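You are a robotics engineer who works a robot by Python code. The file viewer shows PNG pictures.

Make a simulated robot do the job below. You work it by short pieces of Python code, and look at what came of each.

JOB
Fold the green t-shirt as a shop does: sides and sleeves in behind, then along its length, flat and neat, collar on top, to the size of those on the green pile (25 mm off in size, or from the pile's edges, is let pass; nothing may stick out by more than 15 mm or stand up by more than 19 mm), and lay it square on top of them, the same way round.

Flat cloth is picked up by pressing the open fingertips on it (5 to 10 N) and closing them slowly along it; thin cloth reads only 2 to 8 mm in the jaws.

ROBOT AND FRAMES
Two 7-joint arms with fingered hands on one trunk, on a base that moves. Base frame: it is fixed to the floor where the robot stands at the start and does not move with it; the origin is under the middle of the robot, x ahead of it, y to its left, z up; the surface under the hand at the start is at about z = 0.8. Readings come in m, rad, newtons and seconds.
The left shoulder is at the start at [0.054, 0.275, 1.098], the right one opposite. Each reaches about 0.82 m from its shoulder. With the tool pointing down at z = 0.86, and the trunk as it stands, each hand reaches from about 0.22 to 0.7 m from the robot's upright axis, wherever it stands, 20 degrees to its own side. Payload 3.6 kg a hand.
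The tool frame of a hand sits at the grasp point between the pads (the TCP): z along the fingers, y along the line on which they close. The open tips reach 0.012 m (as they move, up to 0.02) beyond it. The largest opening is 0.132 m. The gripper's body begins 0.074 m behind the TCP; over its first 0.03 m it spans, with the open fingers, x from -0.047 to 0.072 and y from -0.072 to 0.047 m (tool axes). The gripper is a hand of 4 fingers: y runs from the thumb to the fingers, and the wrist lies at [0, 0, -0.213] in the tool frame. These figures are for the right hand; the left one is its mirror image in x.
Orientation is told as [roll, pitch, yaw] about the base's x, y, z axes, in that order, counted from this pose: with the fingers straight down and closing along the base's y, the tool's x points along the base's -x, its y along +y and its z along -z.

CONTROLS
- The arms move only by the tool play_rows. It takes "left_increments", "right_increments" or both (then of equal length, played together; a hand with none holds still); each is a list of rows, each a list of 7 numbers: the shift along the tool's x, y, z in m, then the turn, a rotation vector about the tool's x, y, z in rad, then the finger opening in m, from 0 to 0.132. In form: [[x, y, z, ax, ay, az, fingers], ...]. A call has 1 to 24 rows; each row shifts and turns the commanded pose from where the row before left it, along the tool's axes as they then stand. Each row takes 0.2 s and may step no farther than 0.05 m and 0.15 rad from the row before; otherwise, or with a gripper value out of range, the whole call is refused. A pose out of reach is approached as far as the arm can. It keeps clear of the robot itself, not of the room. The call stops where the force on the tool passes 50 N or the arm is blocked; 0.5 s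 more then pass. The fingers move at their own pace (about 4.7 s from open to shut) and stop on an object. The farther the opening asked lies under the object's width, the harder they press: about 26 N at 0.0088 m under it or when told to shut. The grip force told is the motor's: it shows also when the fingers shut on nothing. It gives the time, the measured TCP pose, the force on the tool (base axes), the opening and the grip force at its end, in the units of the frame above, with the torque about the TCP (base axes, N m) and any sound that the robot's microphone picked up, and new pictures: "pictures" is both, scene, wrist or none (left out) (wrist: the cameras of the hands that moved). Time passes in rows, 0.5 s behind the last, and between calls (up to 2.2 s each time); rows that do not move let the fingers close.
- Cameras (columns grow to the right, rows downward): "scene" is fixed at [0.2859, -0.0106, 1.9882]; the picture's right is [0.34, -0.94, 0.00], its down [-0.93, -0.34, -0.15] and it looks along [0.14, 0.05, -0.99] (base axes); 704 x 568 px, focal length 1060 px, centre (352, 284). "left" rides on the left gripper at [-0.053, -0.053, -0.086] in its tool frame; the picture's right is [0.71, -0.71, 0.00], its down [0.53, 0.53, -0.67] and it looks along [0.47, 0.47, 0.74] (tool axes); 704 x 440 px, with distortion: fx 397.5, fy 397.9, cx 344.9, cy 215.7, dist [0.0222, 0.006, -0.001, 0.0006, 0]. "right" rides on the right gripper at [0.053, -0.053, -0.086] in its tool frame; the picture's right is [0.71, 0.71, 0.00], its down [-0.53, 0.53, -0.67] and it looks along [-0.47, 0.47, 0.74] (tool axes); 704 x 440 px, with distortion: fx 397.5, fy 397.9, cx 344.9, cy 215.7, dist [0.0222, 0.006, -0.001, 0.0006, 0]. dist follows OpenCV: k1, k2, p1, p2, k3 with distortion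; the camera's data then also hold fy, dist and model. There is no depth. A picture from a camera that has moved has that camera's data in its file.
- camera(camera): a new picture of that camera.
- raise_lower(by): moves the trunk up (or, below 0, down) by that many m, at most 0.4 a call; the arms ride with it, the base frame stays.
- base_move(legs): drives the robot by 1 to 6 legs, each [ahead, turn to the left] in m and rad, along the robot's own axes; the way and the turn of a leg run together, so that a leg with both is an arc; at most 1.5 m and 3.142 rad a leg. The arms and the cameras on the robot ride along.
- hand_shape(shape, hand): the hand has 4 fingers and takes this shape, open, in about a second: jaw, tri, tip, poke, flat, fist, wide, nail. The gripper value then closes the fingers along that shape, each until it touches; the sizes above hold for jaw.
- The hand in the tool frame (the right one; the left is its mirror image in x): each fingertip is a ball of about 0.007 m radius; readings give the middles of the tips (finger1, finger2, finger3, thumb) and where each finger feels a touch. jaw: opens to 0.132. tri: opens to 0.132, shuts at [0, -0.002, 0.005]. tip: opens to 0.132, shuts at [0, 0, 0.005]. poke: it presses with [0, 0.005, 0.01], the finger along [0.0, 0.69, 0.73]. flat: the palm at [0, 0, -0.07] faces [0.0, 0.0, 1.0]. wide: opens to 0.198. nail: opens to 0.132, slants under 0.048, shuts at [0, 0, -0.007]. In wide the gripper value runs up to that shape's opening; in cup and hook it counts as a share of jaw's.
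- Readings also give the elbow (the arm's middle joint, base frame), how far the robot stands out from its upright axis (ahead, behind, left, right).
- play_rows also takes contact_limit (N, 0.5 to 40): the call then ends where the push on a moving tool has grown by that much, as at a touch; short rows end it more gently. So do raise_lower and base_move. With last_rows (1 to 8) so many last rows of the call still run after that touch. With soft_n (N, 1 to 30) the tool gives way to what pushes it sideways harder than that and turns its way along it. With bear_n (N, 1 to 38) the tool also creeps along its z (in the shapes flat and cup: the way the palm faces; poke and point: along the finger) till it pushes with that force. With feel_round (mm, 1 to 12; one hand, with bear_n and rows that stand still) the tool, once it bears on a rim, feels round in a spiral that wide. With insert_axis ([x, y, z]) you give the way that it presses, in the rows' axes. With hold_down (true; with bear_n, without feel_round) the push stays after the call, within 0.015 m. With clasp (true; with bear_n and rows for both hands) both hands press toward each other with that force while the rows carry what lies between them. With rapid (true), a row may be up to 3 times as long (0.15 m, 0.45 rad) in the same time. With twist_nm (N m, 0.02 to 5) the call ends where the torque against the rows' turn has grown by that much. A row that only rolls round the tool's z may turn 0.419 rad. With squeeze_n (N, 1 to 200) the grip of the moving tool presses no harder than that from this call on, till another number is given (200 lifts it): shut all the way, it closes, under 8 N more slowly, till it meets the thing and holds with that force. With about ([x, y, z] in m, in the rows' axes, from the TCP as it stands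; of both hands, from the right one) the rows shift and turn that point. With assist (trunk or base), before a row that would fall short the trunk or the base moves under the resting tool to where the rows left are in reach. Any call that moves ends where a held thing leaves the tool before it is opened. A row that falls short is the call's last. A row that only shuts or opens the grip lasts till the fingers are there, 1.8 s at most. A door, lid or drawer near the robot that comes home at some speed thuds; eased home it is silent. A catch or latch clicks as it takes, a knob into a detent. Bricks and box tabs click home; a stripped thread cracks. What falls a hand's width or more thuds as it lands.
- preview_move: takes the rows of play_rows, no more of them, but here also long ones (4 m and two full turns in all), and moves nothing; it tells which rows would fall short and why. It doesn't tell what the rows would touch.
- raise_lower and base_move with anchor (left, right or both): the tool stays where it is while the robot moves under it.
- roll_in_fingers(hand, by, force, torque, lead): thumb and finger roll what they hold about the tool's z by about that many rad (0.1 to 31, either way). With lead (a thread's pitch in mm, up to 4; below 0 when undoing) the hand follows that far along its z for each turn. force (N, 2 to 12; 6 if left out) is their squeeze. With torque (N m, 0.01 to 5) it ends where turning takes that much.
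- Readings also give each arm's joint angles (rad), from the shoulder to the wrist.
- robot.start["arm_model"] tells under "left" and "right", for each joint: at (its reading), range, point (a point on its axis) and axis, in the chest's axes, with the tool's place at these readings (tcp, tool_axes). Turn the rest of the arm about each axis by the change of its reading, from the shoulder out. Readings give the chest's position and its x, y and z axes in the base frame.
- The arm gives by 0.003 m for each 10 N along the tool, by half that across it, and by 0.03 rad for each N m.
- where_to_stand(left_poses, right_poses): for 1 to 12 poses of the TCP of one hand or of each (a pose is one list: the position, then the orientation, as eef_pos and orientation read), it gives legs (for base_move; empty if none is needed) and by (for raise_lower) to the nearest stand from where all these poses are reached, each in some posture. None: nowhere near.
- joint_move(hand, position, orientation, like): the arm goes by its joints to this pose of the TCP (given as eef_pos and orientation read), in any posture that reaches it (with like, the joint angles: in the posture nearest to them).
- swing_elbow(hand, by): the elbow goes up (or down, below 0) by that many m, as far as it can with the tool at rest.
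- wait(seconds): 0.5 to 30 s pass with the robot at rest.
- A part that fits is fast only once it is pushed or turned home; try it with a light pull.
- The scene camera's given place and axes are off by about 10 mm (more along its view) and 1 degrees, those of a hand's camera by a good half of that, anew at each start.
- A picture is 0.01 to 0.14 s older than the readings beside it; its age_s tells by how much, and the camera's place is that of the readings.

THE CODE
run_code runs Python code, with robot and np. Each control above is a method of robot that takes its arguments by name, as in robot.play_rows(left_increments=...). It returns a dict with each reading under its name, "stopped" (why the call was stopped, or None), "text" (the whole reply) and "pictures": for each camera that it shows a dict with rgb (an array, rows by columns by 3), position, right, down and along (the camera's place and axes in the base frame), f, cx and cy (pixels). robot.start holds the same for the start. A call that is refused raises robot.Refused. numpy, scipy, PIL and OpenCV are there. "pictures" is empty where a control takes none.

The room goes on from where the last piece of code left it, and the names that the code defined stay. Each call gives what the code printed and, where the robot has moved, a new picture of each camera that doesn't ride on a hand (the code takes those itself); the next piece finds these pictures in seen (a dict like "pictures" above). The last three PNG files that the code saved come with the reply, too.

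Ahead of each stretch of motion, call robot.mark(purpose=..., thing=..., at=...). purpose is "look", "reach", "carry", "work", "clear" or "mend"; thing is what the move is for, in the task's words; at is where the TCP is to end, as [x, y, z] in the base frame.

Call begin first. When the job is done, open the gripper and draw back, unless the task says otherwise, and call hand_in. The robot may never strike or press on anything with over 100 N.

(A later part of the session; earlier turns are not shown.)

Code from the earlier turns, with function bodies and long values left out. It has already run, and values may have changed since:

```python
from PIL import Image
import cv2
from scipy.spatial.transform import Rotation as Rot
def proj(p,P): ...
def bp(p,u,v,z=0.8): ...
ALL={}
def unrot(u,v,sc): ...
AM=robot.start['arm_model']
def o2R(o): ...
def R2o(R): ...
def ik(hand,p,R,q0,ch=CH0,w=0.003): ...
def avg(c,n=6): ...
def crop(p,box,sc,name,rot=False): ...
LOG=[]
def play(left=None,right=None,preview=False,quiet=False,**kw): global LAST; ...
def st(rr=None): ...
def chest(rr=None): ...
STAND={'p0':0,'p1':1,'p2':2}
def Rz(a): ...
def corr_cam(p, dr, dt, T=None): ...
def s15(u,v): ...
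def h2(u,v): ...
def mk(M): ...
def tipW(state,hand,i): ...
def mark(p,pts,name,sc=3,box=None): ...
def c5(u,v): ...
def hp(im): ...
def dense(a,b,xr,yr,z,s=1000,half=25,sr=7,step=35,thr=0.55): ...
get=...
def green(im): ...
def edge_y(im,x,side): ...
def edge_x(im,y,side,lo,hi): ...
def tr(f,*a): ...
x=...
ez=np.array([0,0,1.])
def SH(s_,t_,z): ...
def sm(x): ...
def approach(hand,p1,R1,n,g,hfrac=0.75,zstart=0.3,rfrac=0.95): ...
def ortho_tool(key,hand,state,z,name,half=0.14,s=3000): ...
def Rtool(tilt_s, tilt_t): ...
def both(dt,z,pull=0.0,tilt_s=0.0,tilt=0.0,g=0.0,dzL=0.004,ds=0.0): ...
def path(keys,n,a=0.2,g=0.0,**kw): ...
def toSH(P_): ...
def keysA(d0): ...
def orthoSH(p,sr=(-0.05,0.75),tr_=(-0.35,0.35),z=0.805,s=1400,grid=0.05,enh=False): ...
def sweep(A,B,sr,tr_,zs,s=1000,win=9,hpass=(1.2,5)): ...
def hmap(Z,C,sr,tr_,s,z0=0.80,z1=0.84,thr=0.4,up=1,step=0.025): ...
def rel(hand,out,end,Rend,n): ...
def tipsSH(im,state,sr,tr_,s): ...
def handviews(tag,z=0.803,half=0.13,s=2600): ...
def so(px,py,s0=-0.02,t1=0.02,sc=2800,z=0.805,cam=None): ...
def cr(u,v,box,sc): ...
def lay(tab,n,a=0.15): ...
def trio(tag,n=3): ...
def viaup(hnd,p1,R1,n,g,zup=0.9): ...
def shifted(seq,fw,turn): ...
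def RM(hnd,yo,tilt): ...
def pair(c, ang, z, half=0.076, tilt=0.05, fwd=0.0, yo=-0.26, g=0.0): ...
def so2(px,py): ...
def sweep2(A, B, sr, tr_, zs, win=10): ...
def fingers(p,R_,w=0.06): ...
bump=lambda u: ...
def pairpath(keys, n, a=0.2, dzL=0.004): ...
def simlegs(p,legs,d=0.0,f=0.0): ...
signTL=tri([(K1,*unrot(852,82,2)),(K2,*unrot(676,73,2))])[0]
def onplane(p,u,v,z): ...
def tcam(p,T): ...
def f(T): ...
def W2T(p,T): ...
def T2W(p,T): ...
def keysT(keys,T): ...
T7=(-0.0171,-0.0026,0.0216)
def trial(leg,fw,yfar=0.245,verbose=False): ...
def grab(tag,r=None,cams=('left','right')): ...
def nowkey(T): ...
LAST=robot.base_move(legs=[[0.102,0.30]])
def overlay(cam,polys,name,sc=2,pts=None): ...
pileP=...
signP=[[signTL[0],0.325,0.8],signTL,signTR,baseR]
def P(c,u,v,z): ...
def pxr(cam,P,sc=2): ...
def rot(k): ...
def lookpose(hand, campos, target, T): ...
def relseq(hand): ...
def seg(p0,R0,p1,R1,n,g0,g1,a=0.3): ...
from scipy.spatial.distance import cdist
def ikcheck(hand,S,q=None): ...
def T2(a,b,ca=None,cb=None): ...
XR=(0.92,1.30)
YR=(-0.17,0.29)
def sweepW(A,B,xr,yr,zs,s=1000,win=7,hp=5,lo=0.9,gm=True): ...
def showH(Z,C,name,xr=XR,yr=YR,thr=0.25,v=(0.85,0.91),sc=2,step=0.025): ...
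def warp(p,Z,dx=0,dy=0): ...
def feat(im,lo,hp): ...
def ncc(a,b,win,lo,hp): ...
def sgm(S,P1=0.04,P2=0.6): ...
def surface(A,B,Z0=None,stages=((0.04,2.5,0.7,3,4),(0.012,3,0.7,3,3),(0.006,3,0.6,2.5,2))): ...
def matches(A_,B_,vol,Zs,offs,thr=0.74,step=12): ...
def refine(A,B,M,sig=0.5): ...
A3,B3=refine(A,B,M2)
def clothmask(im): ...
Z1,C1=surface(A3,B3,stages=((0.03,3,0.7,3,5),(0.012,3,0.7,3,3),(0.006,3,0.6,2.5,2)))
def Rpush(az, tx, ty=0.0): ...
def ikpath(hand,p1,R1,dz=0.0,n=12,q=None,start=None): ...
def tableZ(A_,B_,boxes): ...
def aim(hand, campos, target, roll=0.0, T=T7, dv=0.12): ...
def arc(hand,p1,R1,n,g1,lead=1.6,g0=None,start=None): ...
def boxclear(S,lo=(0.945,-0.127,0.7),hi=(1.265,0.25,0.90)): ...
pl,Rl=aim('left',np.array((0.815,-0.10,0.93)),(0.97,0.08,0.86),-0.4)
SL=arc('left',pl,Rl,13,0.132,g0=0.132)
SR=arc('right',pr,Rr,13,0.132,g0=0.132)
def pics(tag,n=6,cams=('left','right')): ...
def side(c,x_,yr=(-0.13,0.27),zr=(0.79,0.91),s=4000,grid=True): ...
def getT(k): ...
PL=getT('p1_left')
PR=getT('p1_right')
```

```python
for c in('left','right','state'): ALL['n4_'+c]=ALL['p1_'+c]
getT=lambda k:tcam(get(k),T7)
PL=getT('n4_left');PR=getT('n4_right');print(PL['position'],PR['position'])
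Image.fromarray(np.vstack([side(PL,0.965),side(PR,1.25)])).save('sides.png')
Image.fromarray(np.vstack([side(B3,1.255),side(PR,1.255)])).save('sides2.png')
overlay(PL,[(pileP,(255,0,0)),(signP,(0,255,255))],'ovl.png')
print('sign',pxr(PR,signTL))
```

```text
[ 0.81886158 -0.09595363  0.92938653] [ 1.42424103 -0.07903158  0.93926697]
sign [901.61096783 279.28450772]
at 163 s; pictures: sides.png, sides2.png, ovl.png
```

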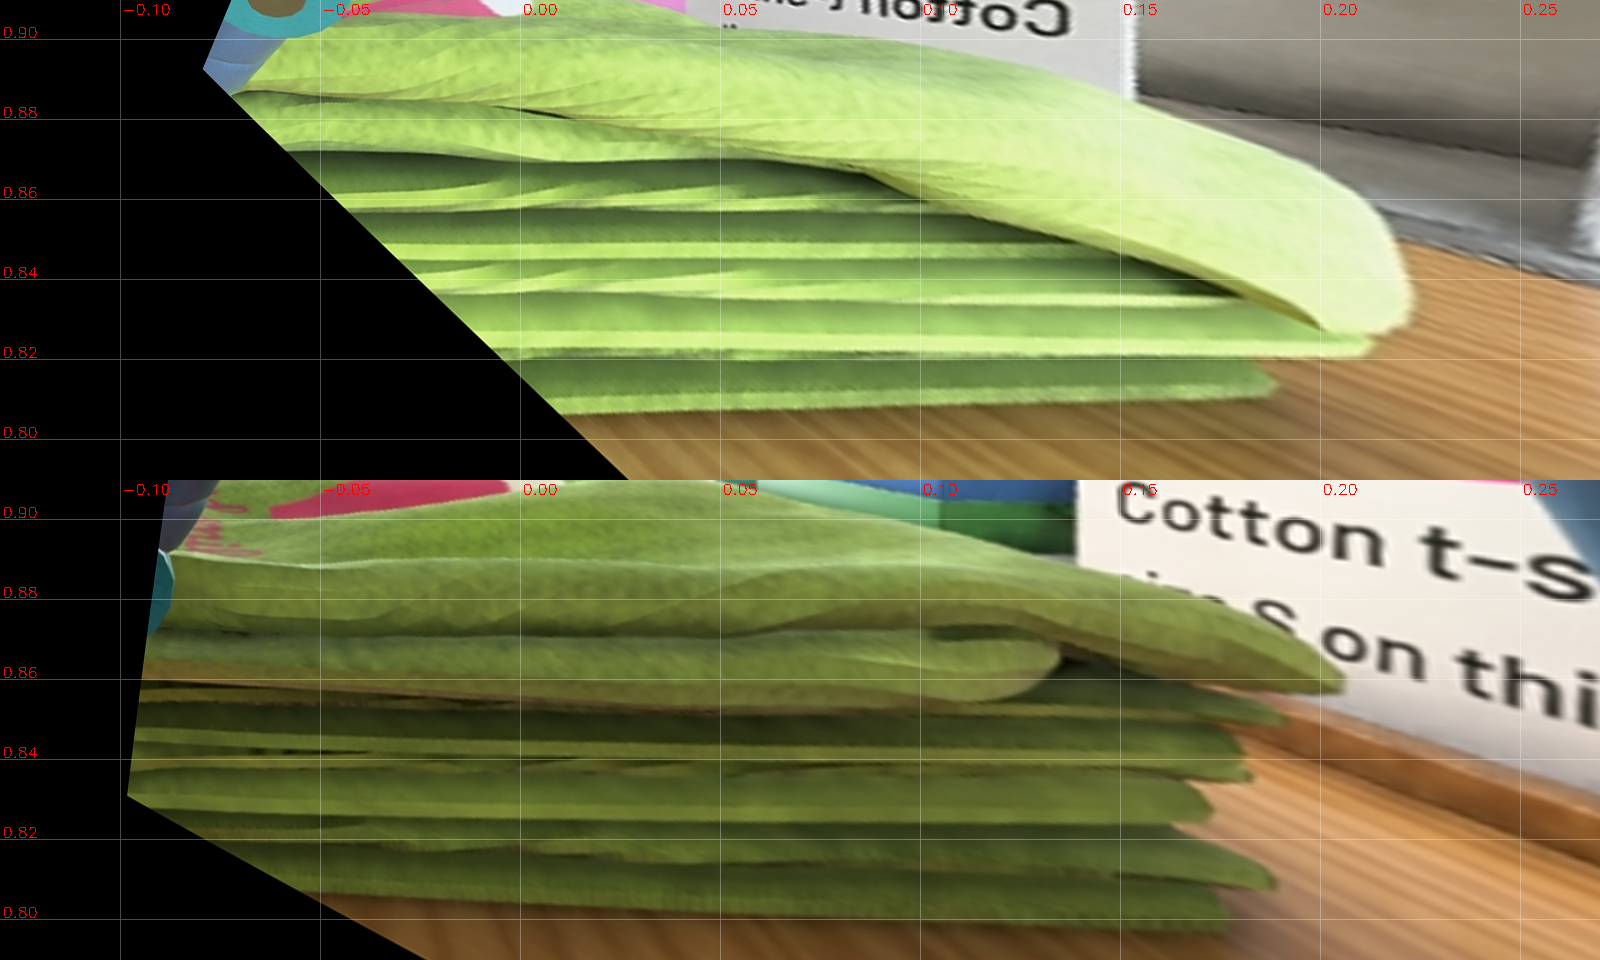

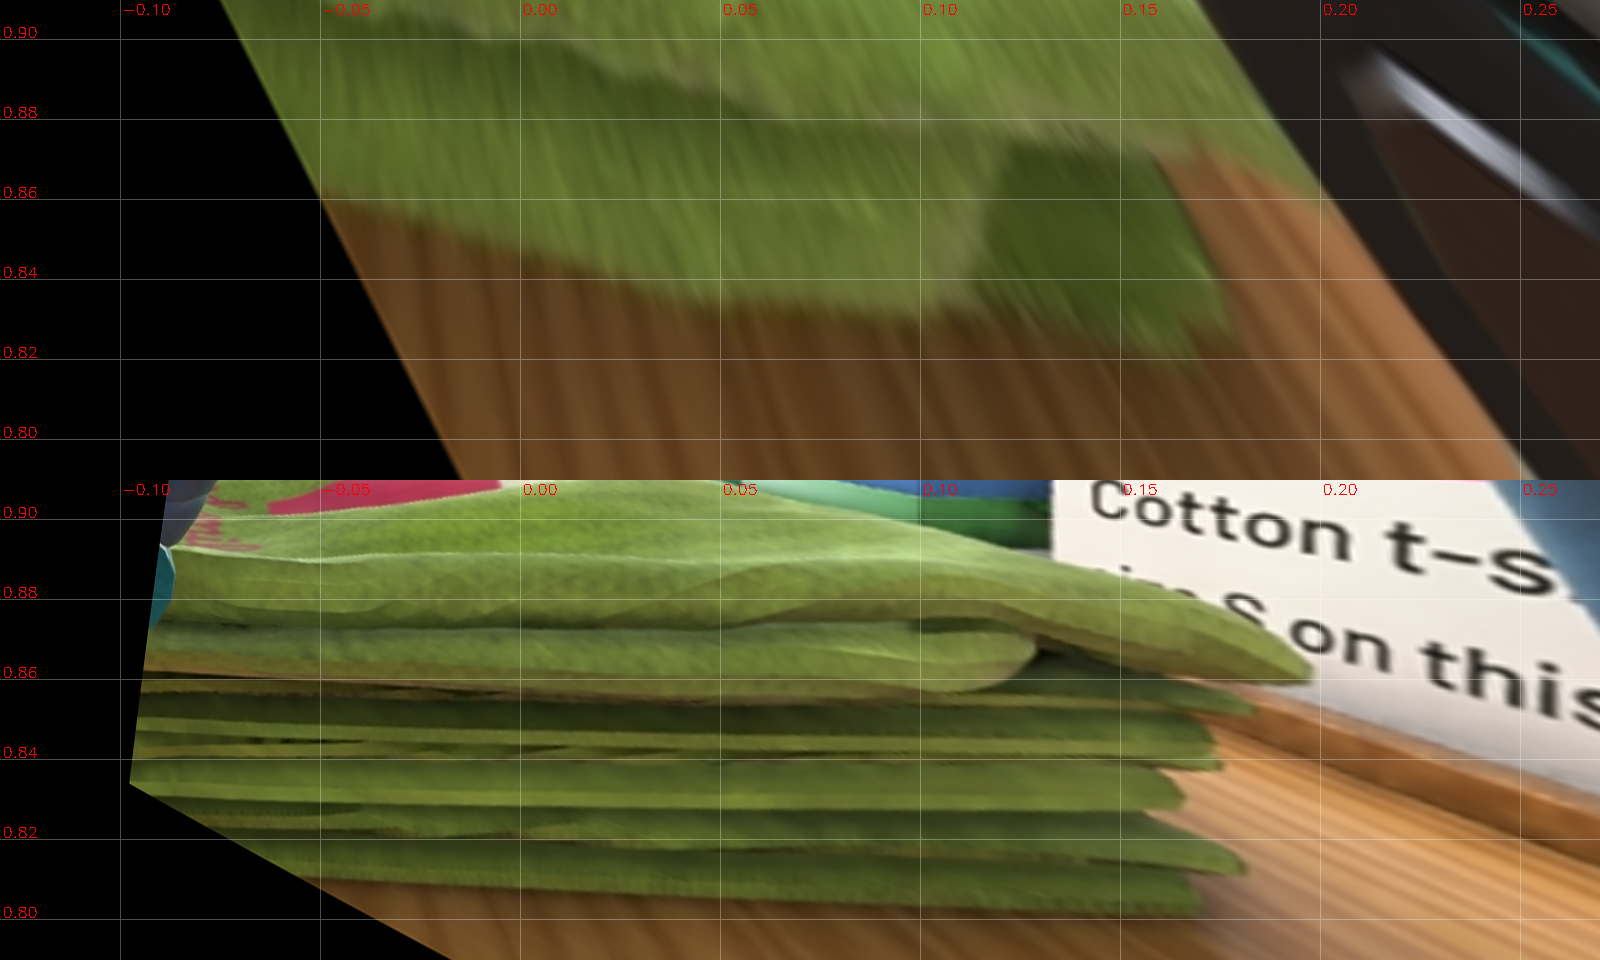

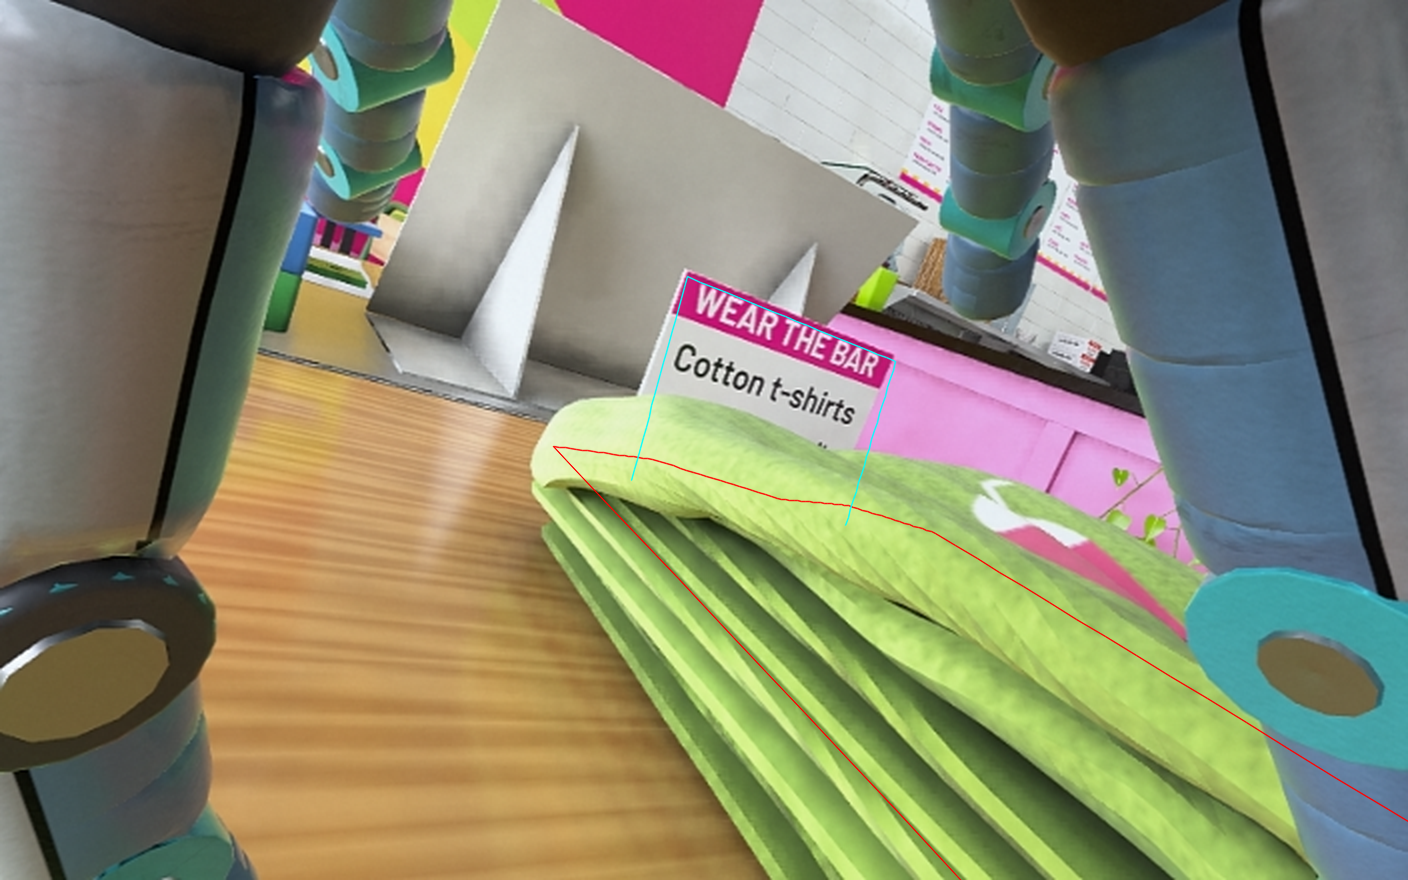

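```python
for a in((368,522),(364,500),(364,470),(372,430)):
    for b in((542,487),(532,465),(545,430)):
        print(a,b,*T2(a,b,A3,PL))
# rays of the top-view outline, at several heights
for a in((470,655),(430,605),(390,552),(368,522),(364,480),(372,430),(400,402),(435,372)):
    print(a,[tuple(np.round(bp(A3,*unrot(*a,2),z)[:2],3)) for z in(0.84,0.86,0.88)],[tuple(np.round(pxr(PL,bp(A3,*unrot(*a,2),z))).astype(int)) for z in(0.83,0.84,0.85,0.86,0.87,0.88)])
print('R hem end',*T2((1000,682),(878,487),B3,PR))
print('R shoulder',*T2((1125,605),(995,475),B3,PR),*T2((760,263),(995,470),A3,PR))
print('pile corner',*T2((1068,655),(960,597),B3,PR))
im=Image.fromarray(ALL['j1_left']['rgb']).rotate(180).resize((1408,880));im.save('old.png')
```

```text
(368, 522) (542, 487) [0.9473 0.1557 0.8414] [array([1.7, 0.6]), array([-1.6, -2. ])]
(368, 522) (532, 465) [0.9444 0.1551 0.8464] [array([5.6, 1.7]), array([-5.5, -6.5])]
(368, 522) (545, 430) [0.9427 0.1444 0.861 ] [array([9. , 2.4]), array([ -9.1, -10.2])]
(364, 500) (542, 487) [0.9524 0.1724 0.8382] [array([-1.4, -0.5]), array([1.3, 1.7])]
(364, 500) (532, 465) [0.9495 0.1722 0.8431] [array([2.5, 0.8]), array([-2.4, -2.9])]
(364, 500) (545, 430) [0.9475 0.1606 0.8585] [array([6. , 1.7]), array([-5.8, -6.7])]
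(364, 470) (542, 487) [0.9615 0.1972 0.8324] [array([-4.4, -1.8]), array([3.8, 5.3])]
(364, 470) (532, 465) [0.9585 0.1975 0.8373] [array([-0.4, -0.1]), array([0.4, 0.5])]
(364, 470) (545, 430) [0.9561 0.1843 0.854 ] [array([3.1, 1. ]), array([-2.9, -3.5])]
(372, 430) (542, 487) [0.9779 0.2356 0.8218] [array([-6.6, -3. ]), array([5.3, 7.7])]
(372, 430) (532, 465) [0.9745 0.2363 0.827 ] [array([-2.5, -1. ]), array([2.1, 2.8])]
(372, 430) (545, 430) [0.9712 0.2203 0.8459] [array([1.1, 0.4]), array([-1. , -1.2])]
(470, 655) [(np.float64(0.966), np.float64(0.045)), (np.float64(0.966), np.float64(0.032)), (np.float64(0.967), np.float64(0.02))] [(np.int64(725), np.int64(691)), (np.int64(751), np.int64(673)), (np.int64(779), np.int64(653)), (np.int64(808), np.int64(633)), (np.int64(840), np.int64(610)), (np.int64(874), np.int64(587))]
(430, 605) [(np.float64(0.959), np.float64(0.083)), (np.float64(0.96), np.float64(0.069)), (np.float64(0.961), np.float64(0.054))] [(np.int64(640), np.int64(614)), (np.int64(663), np.int64(598)), (np.int64(688), np.int64(580)), (np.int64(714), np.int64(561)), (np.int64(741), np.int64(542)), (np.int64(771), np.int64(520))]
(390, 552) [(np.float64(0.952), np.float64(0.128)), (np.float64(0.953), np.float64(0.111)), (np.float64(0.954), np.float64(0.094))] [(np.int64(566), np.int64(545)), (np.int64(586), np.int64(530)), (np.int64(607), np.int64(514)), (np.int64(630), np.int64(497)), (np.int64(655), np.int64(480)), (np.int64(680), np.int64(460))]
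(368, 522) [(np.float64(0.949), np.float64(0.155)), (np.float64(0.95), np.float64(0.137)), (np.float64(0.951), np.float64(0.118))] [(np.int64(529), np.int64(510)), (np.int64(547), np.int64(496)), (np.int64(567), np.int64(481)), (np.int64(589), np.int64(465)), (np.int64(611), np.int64(448)), (np.int64(635), np.int64(431))]
(364, 480) [(np.float64(0.956), np.float64(0.187)), (np.float64(0.957), np.float64(0.167)), (np.float64(0.957), np.float64(0.147))] [(np.int64(519), np.int64(479)), (np.int64(536), np.int64(466)), (np.int64(554), np.int64(453)), (np.int64(573), np.int64(438)), (np.int64(594), np.int64(423)), (np.int64(616), np.int64(407))]
(372, 430) [(np.float64(0.972), np.float64(0.225)), (np.float64(0.972), np.float64(0.203)), (np.float64(0.972), np.float64(0.181))] [(np.int64(525), np.int64(453)), (np.int64(541), np.int64(441)), (np.int64(557), np.int64(429)), (np.int64(574), np.int64(416)), (np.int64(592), np.int64(403)), (np.int64(611), np.int64(388))]
(400, 402) [(np.float64(0.995), np.float64(0.24)), (np.float64(0.994), np.float64(0.217)), (np.float64(0.992), np.float64(0.194))] [(np.int64(559), np.int64(451)), (np.int64(573), np.int64(440)), (np.int64(588), np.int64(429)), (np.int64(604), np.int64(417)), (np.int64(621), np.int64(404)), (np.int64(639), np.int64(390))]
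(435, 372) [(np.float64(1.024), np.float64(0.255)), (np.float64(1.021), np.float64(0.231)), (np.float64(1.018), np.float64(0.207))] [(np.int64(598), np.int64(451)), (np.int64(612), np.int64(441)), (np.int64(626), np.int64(431)), (np.int64(641), np.int64(419)), (np.int64(657), np.int64(408)), (np.int64(674), np.int64(395))]
R hem end [1.2602 0.1183 0.869 ] [array([-4.1, -0.7]), array([ 5.6, -0.9])]
R shoulder [1.256  0.2047 0.8595] [array([2.1, 0.4]), array([-2.5,  0.4])] [1.2556 0.2042 0.8633] [array([ 0.1, -1.9]), array([-2.2,  2.6])]
pile corner [1.2509 0.1932 0.8083] [array([1.1, 0.2]), array([-1.4,  0.2])]
at 163 s; pictures: old.png
```

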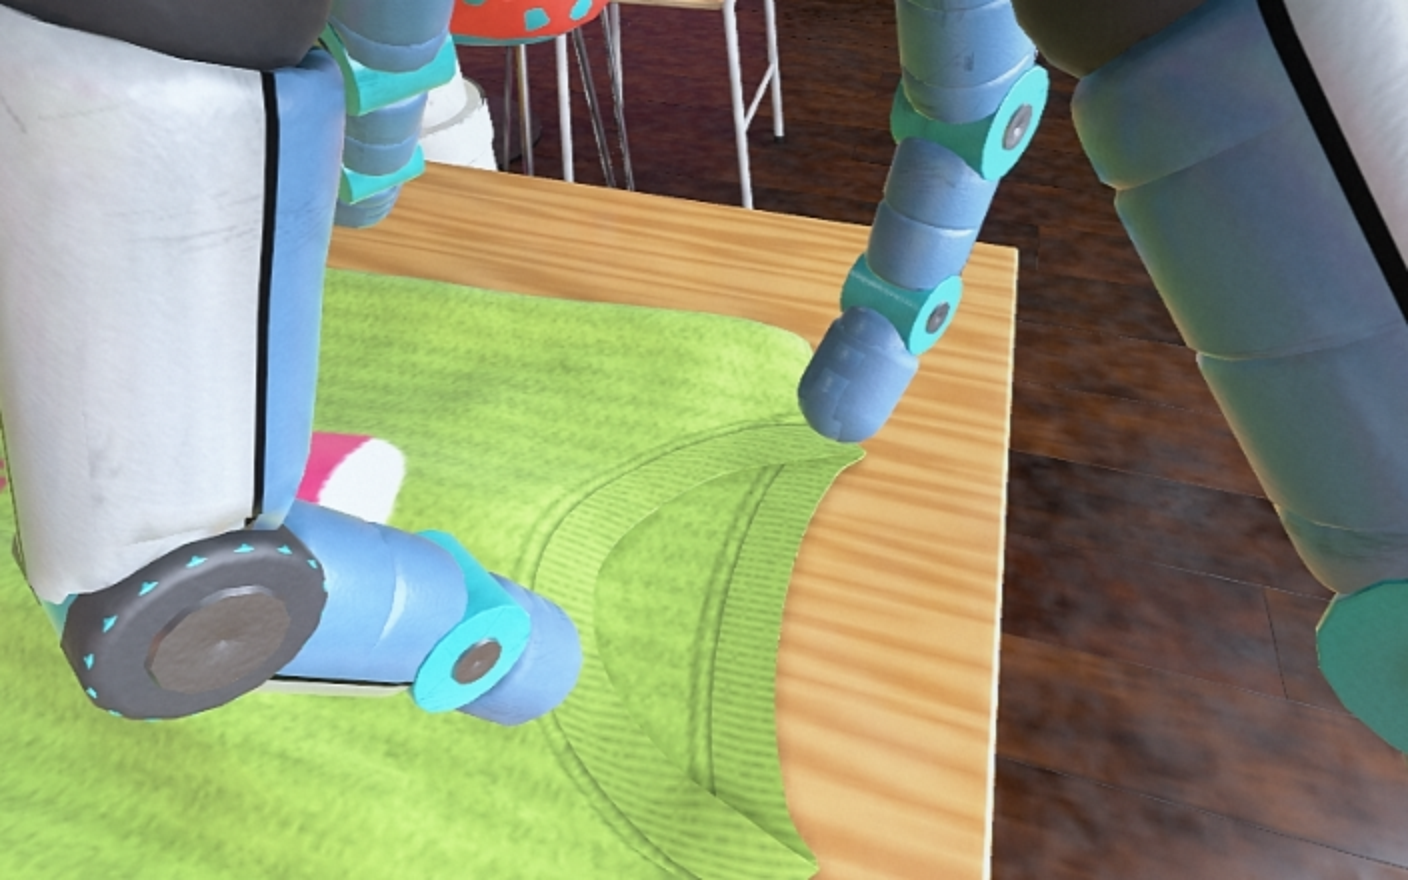

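```python
cM=getT('m1_right');rp=T2W([0.9989,-0.4861,0],T7);hd=1.43+T7[0]
circ=lambda r_,z:[[rp[0]+r_*np.cos(a),rp[1]+r_*np.sin(a),z] for a in np.linspace(0,2*np.pi,40)]
overlay(cM,[(circ(0.08,0.8),(255,0,0)),(circ(0.13,0.8),(255,255,0)),([[rp[0],rp[1],0.2],[rp[0],rp[1],1.2]],(0,255,255)),([[0.3,-0.355,0.8],[1.3,-0.355,0.8]],(255,0,255))],'body.png')
def chest_after(leg,dz=0):
    rp_=LAST['robot x, y, heading'];e=simlegs(rp_,[leg])[0];dh=e[2]-rp_[2]
    mv=lambda p:Rz(dh)@(np.array(p)-np.array([rp_[0],rp_[1],0]))+np.array([e[0],e[1],0])
    c0,Cx=chest();return (mv(c0)+ez*dz,Rz(dh)@Cx),mv,dh
for hand,yaw,turns in(('right',np.pi/2,(0.45,0.55,0.65,0.75)),('left',-np.pi/2,(-0.35,-0.45,-0.55))):
  for tn in turns:
    ch,mv,dh=chest_after([0,tn])
    for back in(0,0.15):
        R=Rz(-T7[0])@Rot.from_rotvec([-back,0,0]).as_matrix()@o2R([0,0,yaw-0.15]);q=np.array(LAST[hand+'_joint angles'])
        for _ in range(4): q,ep,er,el=ik(hand,W2T([1.008,0.18,0.868],T7),R,q,ch)
        print(hand,tn,back,np.round(q,2),round(ep,4),round(er,3),np.round(el,2))
XR0,YR0=XR,YR
print(np.round((Z1[int((XR[1]-1.06)*1000):int((XR[1]-0.965)*1000):10,int((YR[1]-0.23)*1000):int((YR[1]-0.09)*1000):10]-0.8)*1000).astype(int))
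```

```text
right 0.45 0 [ 1.28  0.19 -1.41  0.19 -1.52  1.19  2.24] 0.0101 0.05 [ 1.13 -0.09  1.18]
right 0.45 0.15 [ 1.28  0.21 -1.42  0.19 -1.44  1.26  2.2 ] 0.0237 0.121 [ 1.14 -0.09  1.18]
right 0.55 0 [ 1.23  0.42 -1.42  0.49 -1.53  1.22  2.4 ] 0.0 0.0 [ 1.16 -0.05  1.18]
right 0.55 0.15 [ 1.25  0.3  -1.38  0.19 -1.44  1.32  2.2 ] 0.0105 0.054 [ 1.12 -0.06  1.18]
right 0.65 0 [ 1.17  0.69 -1.45  0.86 -1.54  1.17  2.6 ] 0.0 0.0 [ 1.2  -0.01  1.19]
right 0.65 0.15 [ 1.18  0.51 -1.37  0.44 -1.44  1.34  2.32] 0.0 0.0 [ 1.15 -0.03  1.18]
right 0.75 0 [ 1.11  0.89 -1.45  1.08 -1.56  1.13  2.72] 0.0 0.0 [1.21 0.01 1.2 ]
right 0.75 0.15 [ 1.12  0.8  -1.42  0.83 -1.4   1.27  2.51] 0.0 0.0 [1.19 0.01 1.19]
left -0.35 0 [ 1.67  0.6  -2.54  1.41 -1.63  0.32 -2.97] 0.0301 0.356 [ 0.86 -0.02  1.31]
left -0.35 0.15 [ 1.67  0.62 -2.54  1.44 -1.61  0.28 -2.97] 0.0398 0.475 [ 0.85 -0.02  1.31]
left -0.45 0 [ 1.66  0.74 -2.54  1.48 -1.65  0.34 -2.97] 0.0259 0.313 [0.87 0.   1.32]
left -0.45 0.15 [ 1.66  0.76 -2.54  1.51 -1.63  0.3  -2.97] 0.0356 0.433 [0.86 0.01 1.32]
left -0.55 0 [ 1.64  0.88 -2.54  1.56 -1.68  0.36 -2.97] 0.0223 0.274 [0.87 0.03 1.32]
left -0.55 0.15 [ 1.64  0.9  -2.54  1.58 -1.66  0.32 -2.97] 0.032 0.395 [0.86 0.03 1.32]
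[[60 58 60 61 66 67 73 76 78 82 84 85 84 84]
 [62 65 65 67 69 72 75 77 80 82 83 83 84 85]
 [64 65 67 69 72 75 78 80 83 84 85 85 86 87]
 [63 65 68 71 75 78 80 83 85 86 87 87 87 87]
 [64 65 68 72 76 79 82 84 86 87 88 88 87 87]
 [64 63 67 72 76 79 82 84 86 87 87 87 86 86]
 [58 61 68 69 74 78 82 84 86 87 87 86 86 86]
 [58 58 65 69 80 77 80 81 84 86 86 86 86 86]
 [66 62 62 65 91 73 79 79 79 77 85 85 86 86]
 [69 67 64 55 58 59 64 68 74 73 81 84 86 86]]
at 163 s; pictures: body.png
```

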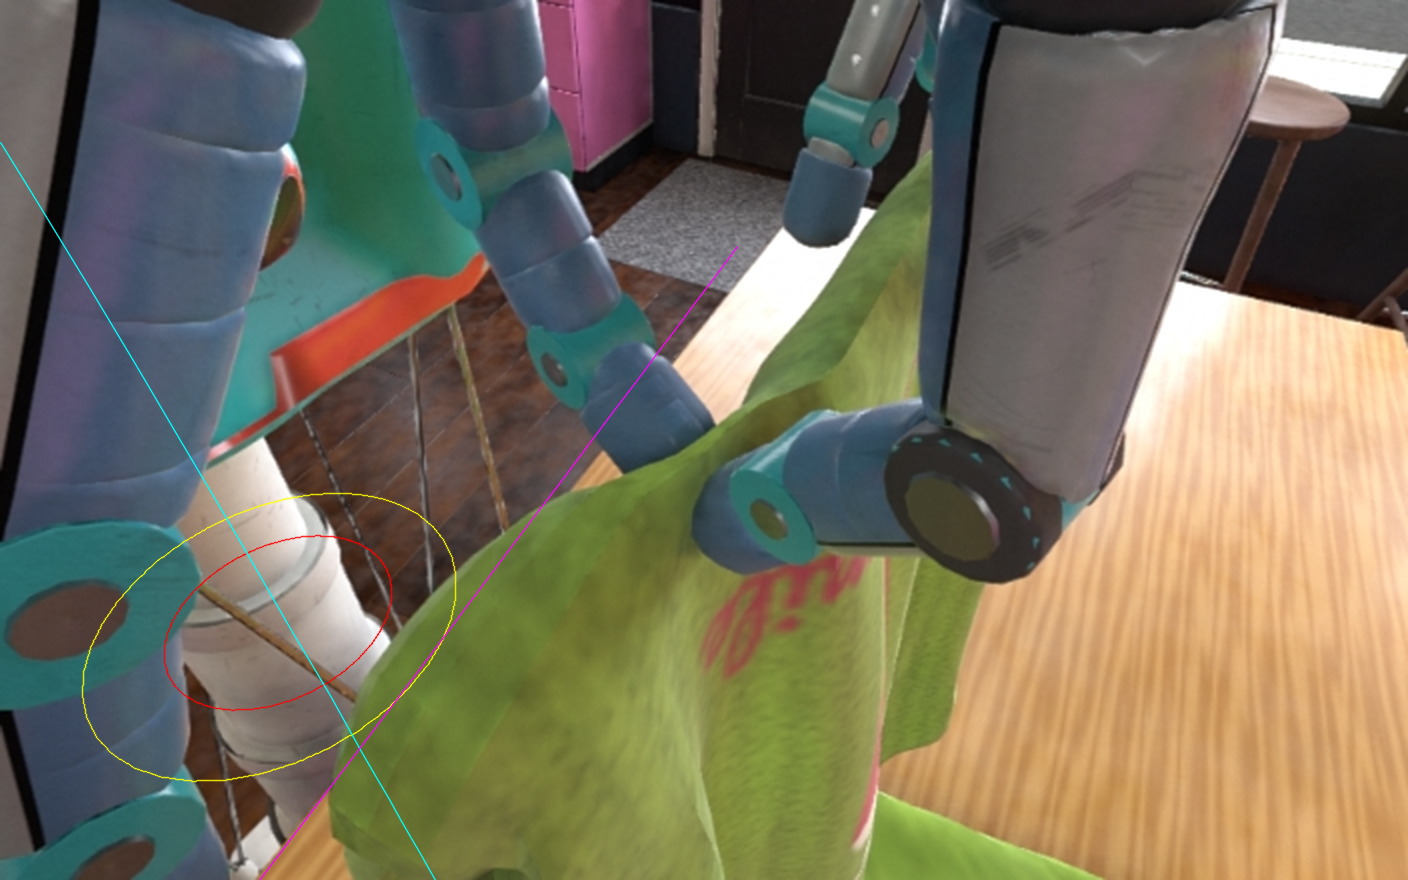

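```python
TURN=0.68
ch2,mv,dh=chest_after([0,TURN])
def ik_turn(hand,p,R,q):
    rg=np.array(AM[hand]['range']);mm=9;we=0
    for u in np.linspace(0,1,8):
        ch,_,_=chest_after([0,TURN*u+1e-6]);q,ep,er,el=ik(hand,p,R,q,ch);mm=min(mm,np.minimum(q-rg[:,0],rg[:,1]-q).min());we=max(we,ep)
    return np.round(q,2),round(we,4),round(mm,2),np.round(el,2)
Rpin=o2R([0,0,np.pi/2-0.15-T7[0]]);ppin=W2T([1.008,0.18,0.868],T7)
for cp in((0.87,-0.11,0.98),(0.885,-0.12,0.99),(0.86,-0.09,0.96)):
  for roll in(-0.6,-0.3,0,0.3):
    p,R=aim('left',np.array(cp),(0.99,0.17,0.88),roll);o=ikpath('left',p,R)
    print(cp,roll,np.round(T2W(p,T7),3),np.round(o[0],2),o[3],'| after',*ik_turn('left',p,R,o[0]),'clear',boxclear([(p,R,0.13)]),round(min(cdist(fingers(p,R,0.13),fingers(ppin+ez*h,Rpin,0.05)).min() for h in(0,0.05,0.1)),3))
```

```text
(0.87, -0.11, 0.98) -0.6 [ 0.907 -0.005  0.954] [ 0.77  1.03 -1.15  2.1  -2.54  0.76 -2.35] 0.32 | after [ 1.54  0.2  -1.8   1.32 -1.59  0.25 -2.97] 0.0021 0.03 [ 0.63 -0.3   1.25] clear [0.064] 0.077
(0.87, -0.11, 0.98) -0.3 [ 0.911 -0.006  0.956] [ 0.9   0.97 -1.25  2.13 -2.58  1.01 -2.44] 0.28 | after [ 1.47  0.17 -1.63  1.34 -1.96  0.56 -2.97] 0.0001 0.03 [ 0.63 -0.3   1.23] clear [0.042] 0.073
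(0.87, -0.11, 0.98) 0 [ 0.914 -0.007  0.956] [ 1.02  0.88 -1.36  2.13 -2.63  1.25 -2.55] 0.24 | after [ 1.48  0.12 -1.62  1.38 -2.2   0.76 -2.97] 0.0 0.03 [ 0.65 -0.3   1.23] clear [0.022] 0.076
(0.87, -0.11, 0.98) 0.3 [ 0.917 -0.009  0.956] [ 1.11  0.77 -1.46  2.11 -2.68  1.46 -2.66] 0.19 | after [ 1.55  0.04 -1.69  1.39 -2.36  0.91 -2.97] 0.0 0.03 [ 0.68 -0.29  1.24] clear [0.009] 0.085
(0.885, -0.12, 0.99) -0.6 [ 0.916 -0.014  0.961] [ 0.77  0.99 -1.13  2.14 -2.57  0.88 -2.26] 0.29 | after [ 1.25  0.21 -1.39  1.36 -1.94  0.64 -2.97] 0.0 0.03 [ 0.61 -0.33  1.17] clear [0.061] 0.079
(0.885, -0.12, 0.99) -0.3 [ 0.919 -0.015  0.963] [ 0.92  0.93 -1.24  2.15 -2.57  1.12 -2.37] 0.29 | after [ 1.31  0.15 -1.41  1.39 -2.14  0.81 -2.97] 0.0 0.03 [ 0.63 -0.31  1.18] clear [0.051] 0.077
(0.885, -0.12, 0.99) 0 [ 0.923 -0.016  0.963] [ 1.05  0.83 -1.35  2.14 -2.59  1.34 -2.48] 0.27 | after [ 1.41  0.09 -1.5   1.4  -2.27  0.93 -2.97] 0.0 0.03 [ 0.66 -0.3   1.21] clear [0.031] 0.08
(0.885, -0.12, 0.99) 0.3 [ 0.926 -0.017  0.963] [ 1.14  0.72 -1.45  2.1  -2.61  1.54 -2.6 ] 0.25 | after [ 1.52  0.01 -1.62  1.4  -2.35  1.02 -2.97] 0.0 0.03 [ 0.69 -0.29  1.23] clear [0.014] 0.088
(0.86, -0.09, 0.96) -0.6 [0.904 0.013 0.94 ] [ 0.76  1.03 -1.17  2.   -2.52  0.61 -2.46] 0.34 | after [ 1.57  0.15 -1.93  1.25 -1.57  0.09 -2.97] 0.0075 0.03 [ 0.64 -0.29  1.25] clear [0.047] 0.066
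(0.86, -0.09, 0.96) -0.3 [0.907 0.012 0.941] [ 0.87  0.98 -1.26  2.05 -2.61  0.87 -2.53] 0.25 | after [ 1.7   0.06 -2.04  1.22 -1.64  0.14 -2.97] 0.0009 0.03 [ 0.68 -0.28  1.28] clear [0.025] 0.061
(0.86, -0.09, 0.96) 0 [0.91  0.011 0.942] [ 0.97  0.9  -1.36  2.07 -2.7   1.12 -2.62] 0.17 | after [ 1.54  0.09 -1.76  1.28 -2.16  0.55 -2.97] 0.0 0.03 [ 0.66 -0.29  1.24] clear [0.005] 0.064
(0.86, -0.09, 0.96) 0.3 [0.913 0.009 0.941] [ 1.05  0.79 -1.46  2.06 -2.78  1.35 -2.72] 0.09 | after [ 1.54  0.03 -1.76  1.32 -2.4   0.76 -2.97] 0.0 0.03 [ 0.68 -0.29  1.23] clear [0.015] 0.075
at 163 s; pictures: none, as the robot has not moved
```

```python
TURN=0.64
for cp in((0.905,-0.13,1.0),(0.92,-0.14,1.01),(0.935,-0.15,1.02)):
  for roll in(-0.7,-0.4,-0.1):
    p,R=aim('left',np.array(cp),(0.985,0.17,0.88),roll);o=ikpath('left',p,R)
    print(cp,roll,np.round(T2W(p,T7),3),np.round(o[0],2),o[3],'| after',*ik_turn('left',p,R,o[0]),'clear',boxclear([(p,R,0.13)]),round(min(cdist(fingers(p,R,0.13),fingers(ppin+ez*h,Rpin,0.05)).min() for h in(0,0.05,0.1)),3))
print(LAST['left_joint angles'],[l for l in LAST['text'].split('\n') if 'allow' in l])
```

```text
(0.905, -0.13, 1.0) -0.7 [ 0.926 -0.023  0.968] [ 0.71  0.94 -1.06  2.18 -2.63  0.96 -2.11] 0.23 | after [ 1.15  0.24 -1.28  1.48 -2.14  0.74 -2.72] 0.0 0.23 [ 0.61 -0.33  1.14] clear [0.044] 0.083
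(0.905, -0.13, 1.0) -0.4 [ 0.929 -0.023  0.969] [ 0.89  0.89 -1.19  2.18 -2.58  1.18 -2.23] 0.28 | after [ 1.22  0.18 -1.31  1.48 -2.24  0.92 -2.79] 0.0 0.21 [ 0.63 -0.31  1.16] clear [0.061] 0.08
(0.905, -0.13, 1.0) -0.1 [ 0.932 -0.023  0.97 ] [ 1.04  0.8  -1.3   2.15 -2.55  1.39 -2.35] 0.31 | after [ 1.3   0.11 -1.36  1.47 -2.34  1.08 -2.88] 0.0 0.12 [ 0.65 -0.3   1.18] clear [0.046] 0.081
(0.92, -0.14, 1.01) -0.7 [ 0.935 -0.032  0.975] [ 0.72  0.9  -1.05  2.22 -2.65  1.08 -2.04] 0.21 | after [ 1.13  0.23 -1.25  1.55 -2.24  0.83 -2.59] 0.0 0.21 [ 0.61 -0.33  1.14] clear [0.038] 0.089
(0.92, -0.14, 1.01) -0.4 [ 0.938 -0.032  0.977] [ 0.91  0.84 -1.18  2.2  -2.58  1.28 -2.16] 0.28 | after [ 1.22  0.16 -1.29  1.52 -2.29  1.   -2.69] 0.0 0.28 [ 0.63 -0.31  1.16] clear [0.055] 0.087
(0.92, -0.14, 1.01) -0.1 [ 0.941 -0.033  0.978] [ 1.06  0.75 -1.29  2.15 -2.52  1.47 -2.29] 0.34 | after [ 1.31  0.08 -1.35  1.49 -2.34  1.16 -2.8 ] 0.0 0.2 [ 0.66 -0.29  1.18] clear [0.054] 0.088
(0.935, -0.15, 1.02) -0.7 [ 0.944 -0.042  0.983] [ 0.73  0.84 -1.04  2.26 -2.68  1.2  -1.97] 0.19 | after [ 1.11  0.2  -1.23  1.6  -2.32  0.92 -2.48] 0.0 0.19 [ 0.62 -0.33  1.13] clear [0.037] 0.097
(0.935, -0.15, 1.02) -0.4 [ 0.947 -0.042  0.985] [ 0.93  0.79 -1.17  2.22 -2.57  1.38 -2.09] 0.29 | after [ 1.22  0.14 -1.28  1.56 -2.33  1.09 -2.6 ] 0.0 0.29 [ 0.64 -0.31  1.16] clear [0.052] 0.095
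(0.935, -0.15, 1.02) -0.1 [ 0.951 -0.042  0.986] [ 1.09  0.7  -1.28  2.16 -2.49  1.56 -2.22] 0.36 | after [ 1.32  0.05 -1.33  1.51 -2.35  1.23 -2.72] 0.0 0.28 [ 0.67 -0.29  1.18] clear [0.063] 0.097
[0.883, 1.098, -1.403, 1.984, -2.414, 0.485, -2.796] ["left joints allow a turn about the tool's z of: [0.873, -6.283]", "right joints allow a turn about the tool's z of: [1.222, -4.712]"]
at 163 s; pictures: none, as the robot has not moved
```

```python
TURN=0.68
ch2,mv,dh=chest_after([0,TURN])
def Rpinch(T,yo=-0.08,back=0.15,inw=0.0):
    return Rz(-T[0])@Rot.from_rotvec([0,-inw,0]).as_matrix()@Rot.from_rotvec([-back,0,0]).as_matrix()@o2R([0,0,np.pi/2+yo])
rp_=np.array([*LAST['robot x, y, heading'][:2],0])
hov=W2T([1.025,0.178,0.985],T7);pre=Rz(-dh)@(hov-rp_)+rp_;Rpre=Rz(-dh)@Rpinch(T7)
print('tool z',Rpinch(T7)[:,2].round(3),'pre',pre.round(3))
pl,Rl=aim('left',np.array((0.905,-0.13,1.0)),(0.985,0.17,0.88),-0.5)
SL=arc('left',pl,Rl,11,0.132,lead=0.5,g0=0.132);SR=arc('right',pre,Rpre,11,0.068,lead=1.0,g0=0.132)
print(boxclear(SL),boxclear(SR));ql=ikcheck('left',SL);qr=ikcheck('right',SR);print(ik_turn('left',pl,Rl,ql))
print(ik('right',W2T([1.012,0.177,0.866],T7),Rpinch(T7),qr,ch2))
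print(cdist(fingers(pl,Rl,0.13),fingers(hov,Rpinch(T7),0.068)).min())
o=play(SL,SR,preview=True)
```

```text
tool z [ 0.003 -0.149 -0.989] pre [1.434 0.011 0.985]
[0.028 0.027 0.03  0.038 0.048 0.056 0.063 0.068 0.07  0.064 0.055] [0.041 0.046 0.056 0.068 0.082 0.096 0.111 0.127 0.137 0.144 0.148]
left err 0.0 0.0 margin 0.23 dq 0.08 q [ 0.85  0.92 -1.17  2.18 -2.6   1.1  -2.17] elbow [ 0.56 -0.17  1.15]
right err 0.0 0.0 margin 0.5 dq 0.12 q [ 1.31  0.9  -1.41  1.   -1.36  1.45  2.5 ] elbow [ 1.48 -0.25  1.26]
(array([ 1.23,  0.16, -1.32,  1.43, -2.17,  0.84, -2.8 ]), np.float64(0.0), np.float64(0.2), array([ 0.63, -0.32,  1.16]))
(array([ 1.16084575,  0.64654691, -1.43197026,  0.65363091, -1.39529895,
        1.29336872,  2.34903266]), np.float64(6.870588639563719e-05), np.float64(0.00032141270560094993), array([ 1.17195574, -0.01089724,  1.18424517]))
0.08319656667486518
{'left_increments': (11, np.float64(0.0112), np.float64(0.058)), 'right_increments': (11, np.float64(0.014), np.float64(0.127))}
every row is in reach
left fingertips at the last pose, as now bent (base frame): [[0.998, -0.089, 0.973], [0.969, 0.017, 1.013], [0.856, 0.029, 0.976], [0.896, -0.068, 0.919]]
right fingertips at the last pose, as now bent (base frame): [[1.371, -0.058, 1.008], [1.38, 0.06, 0.979], [1.499, 0.082, 0.979], [1.487, -0.039, 0.981]]
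at 163 s; pictures: scene
```

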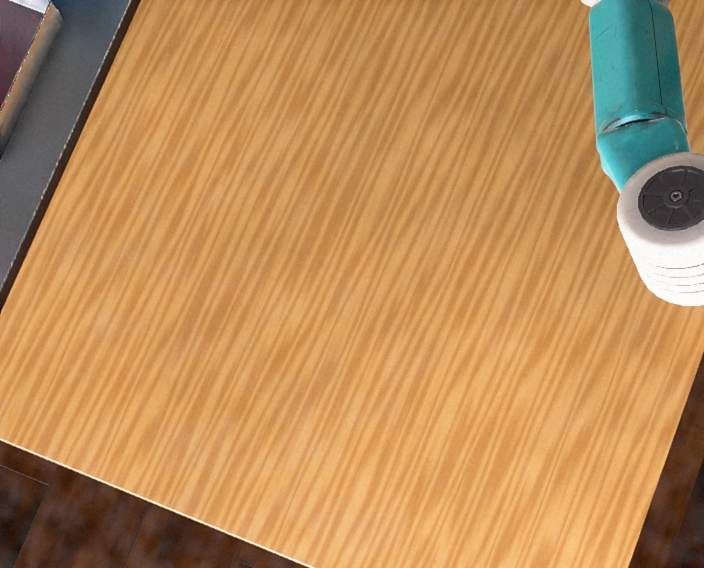

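```python
cb=[bp(A3,*unrot(u,v,2),0.0) for u,v in((700,48),(1110,335))];print('counter foot',np.round(cb,2))
if min(c_[0] for c_ in cb)>1.75:
    robot.mark(purpose='mend',thing='drooping left shoulder of the green t-shirt',at=[float(v) for v in hov])
    r=play(SL,SR,pictures='wrist');grab('q0',r)
    LAST=robot.base_move(legs=[[0.0,TURN]],anchor='left');LOG.append(LAST);st();print(LAST['robot x, y, heading'],LAST['left_joint angles'],LAST['right_joint angles'])
    pics('q1',5)
    for k in('q1_left','q1_right'): overlay(getT(k),[(pileP,(255,0,0)),(signP,(0,255,255))],k+'_ov.png')
```

```text
counter foot [[2.56 2.39 0.  ]
 [2.49 0.51 0.  ]]
{'left_increments': (11, np.float64(0.0112), np.float64(0.058)), 'right_increments': (11, np.float64(0.014), np.float64(0.127))}
t 165.3 stopped None
left [0.9306, -0.0279, 0.9693] [0.697, 0.007, -0.702] F [0.6, 0.2, -0.3] w 0.1308 gf 0.2
right [1.434, 0.0111, 0.985] [-0.014, 0.152, 0.826] F [-0.3, -0.4, 0.5] w 0.0664 gf 0.1
t 171.8 stopped None
left [0.932, -0.0296, 0.9694] [0.697, 0.007, -0.702] F [0.3, -0.1, -0.4] w 0.1308 gf 0.1
right [1.0275, 0.1708, 0.9846] [-0.014, 0.153, 1.51] F [0.0, -0.4, 0.3] w 0.0678 gf 0.2
[1.0362, -0.4663, 2.106] [1.215, 0.284, -1.337, 1.56, -2.154, 0.827, -2.787] [1.325, 0.853, -1.407, 1.045, -1.374, 1.445, 2.588]
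at 172 s; pictures: scene, q1_right.png, q1_left_ov.png, q1_right_ov.png
```

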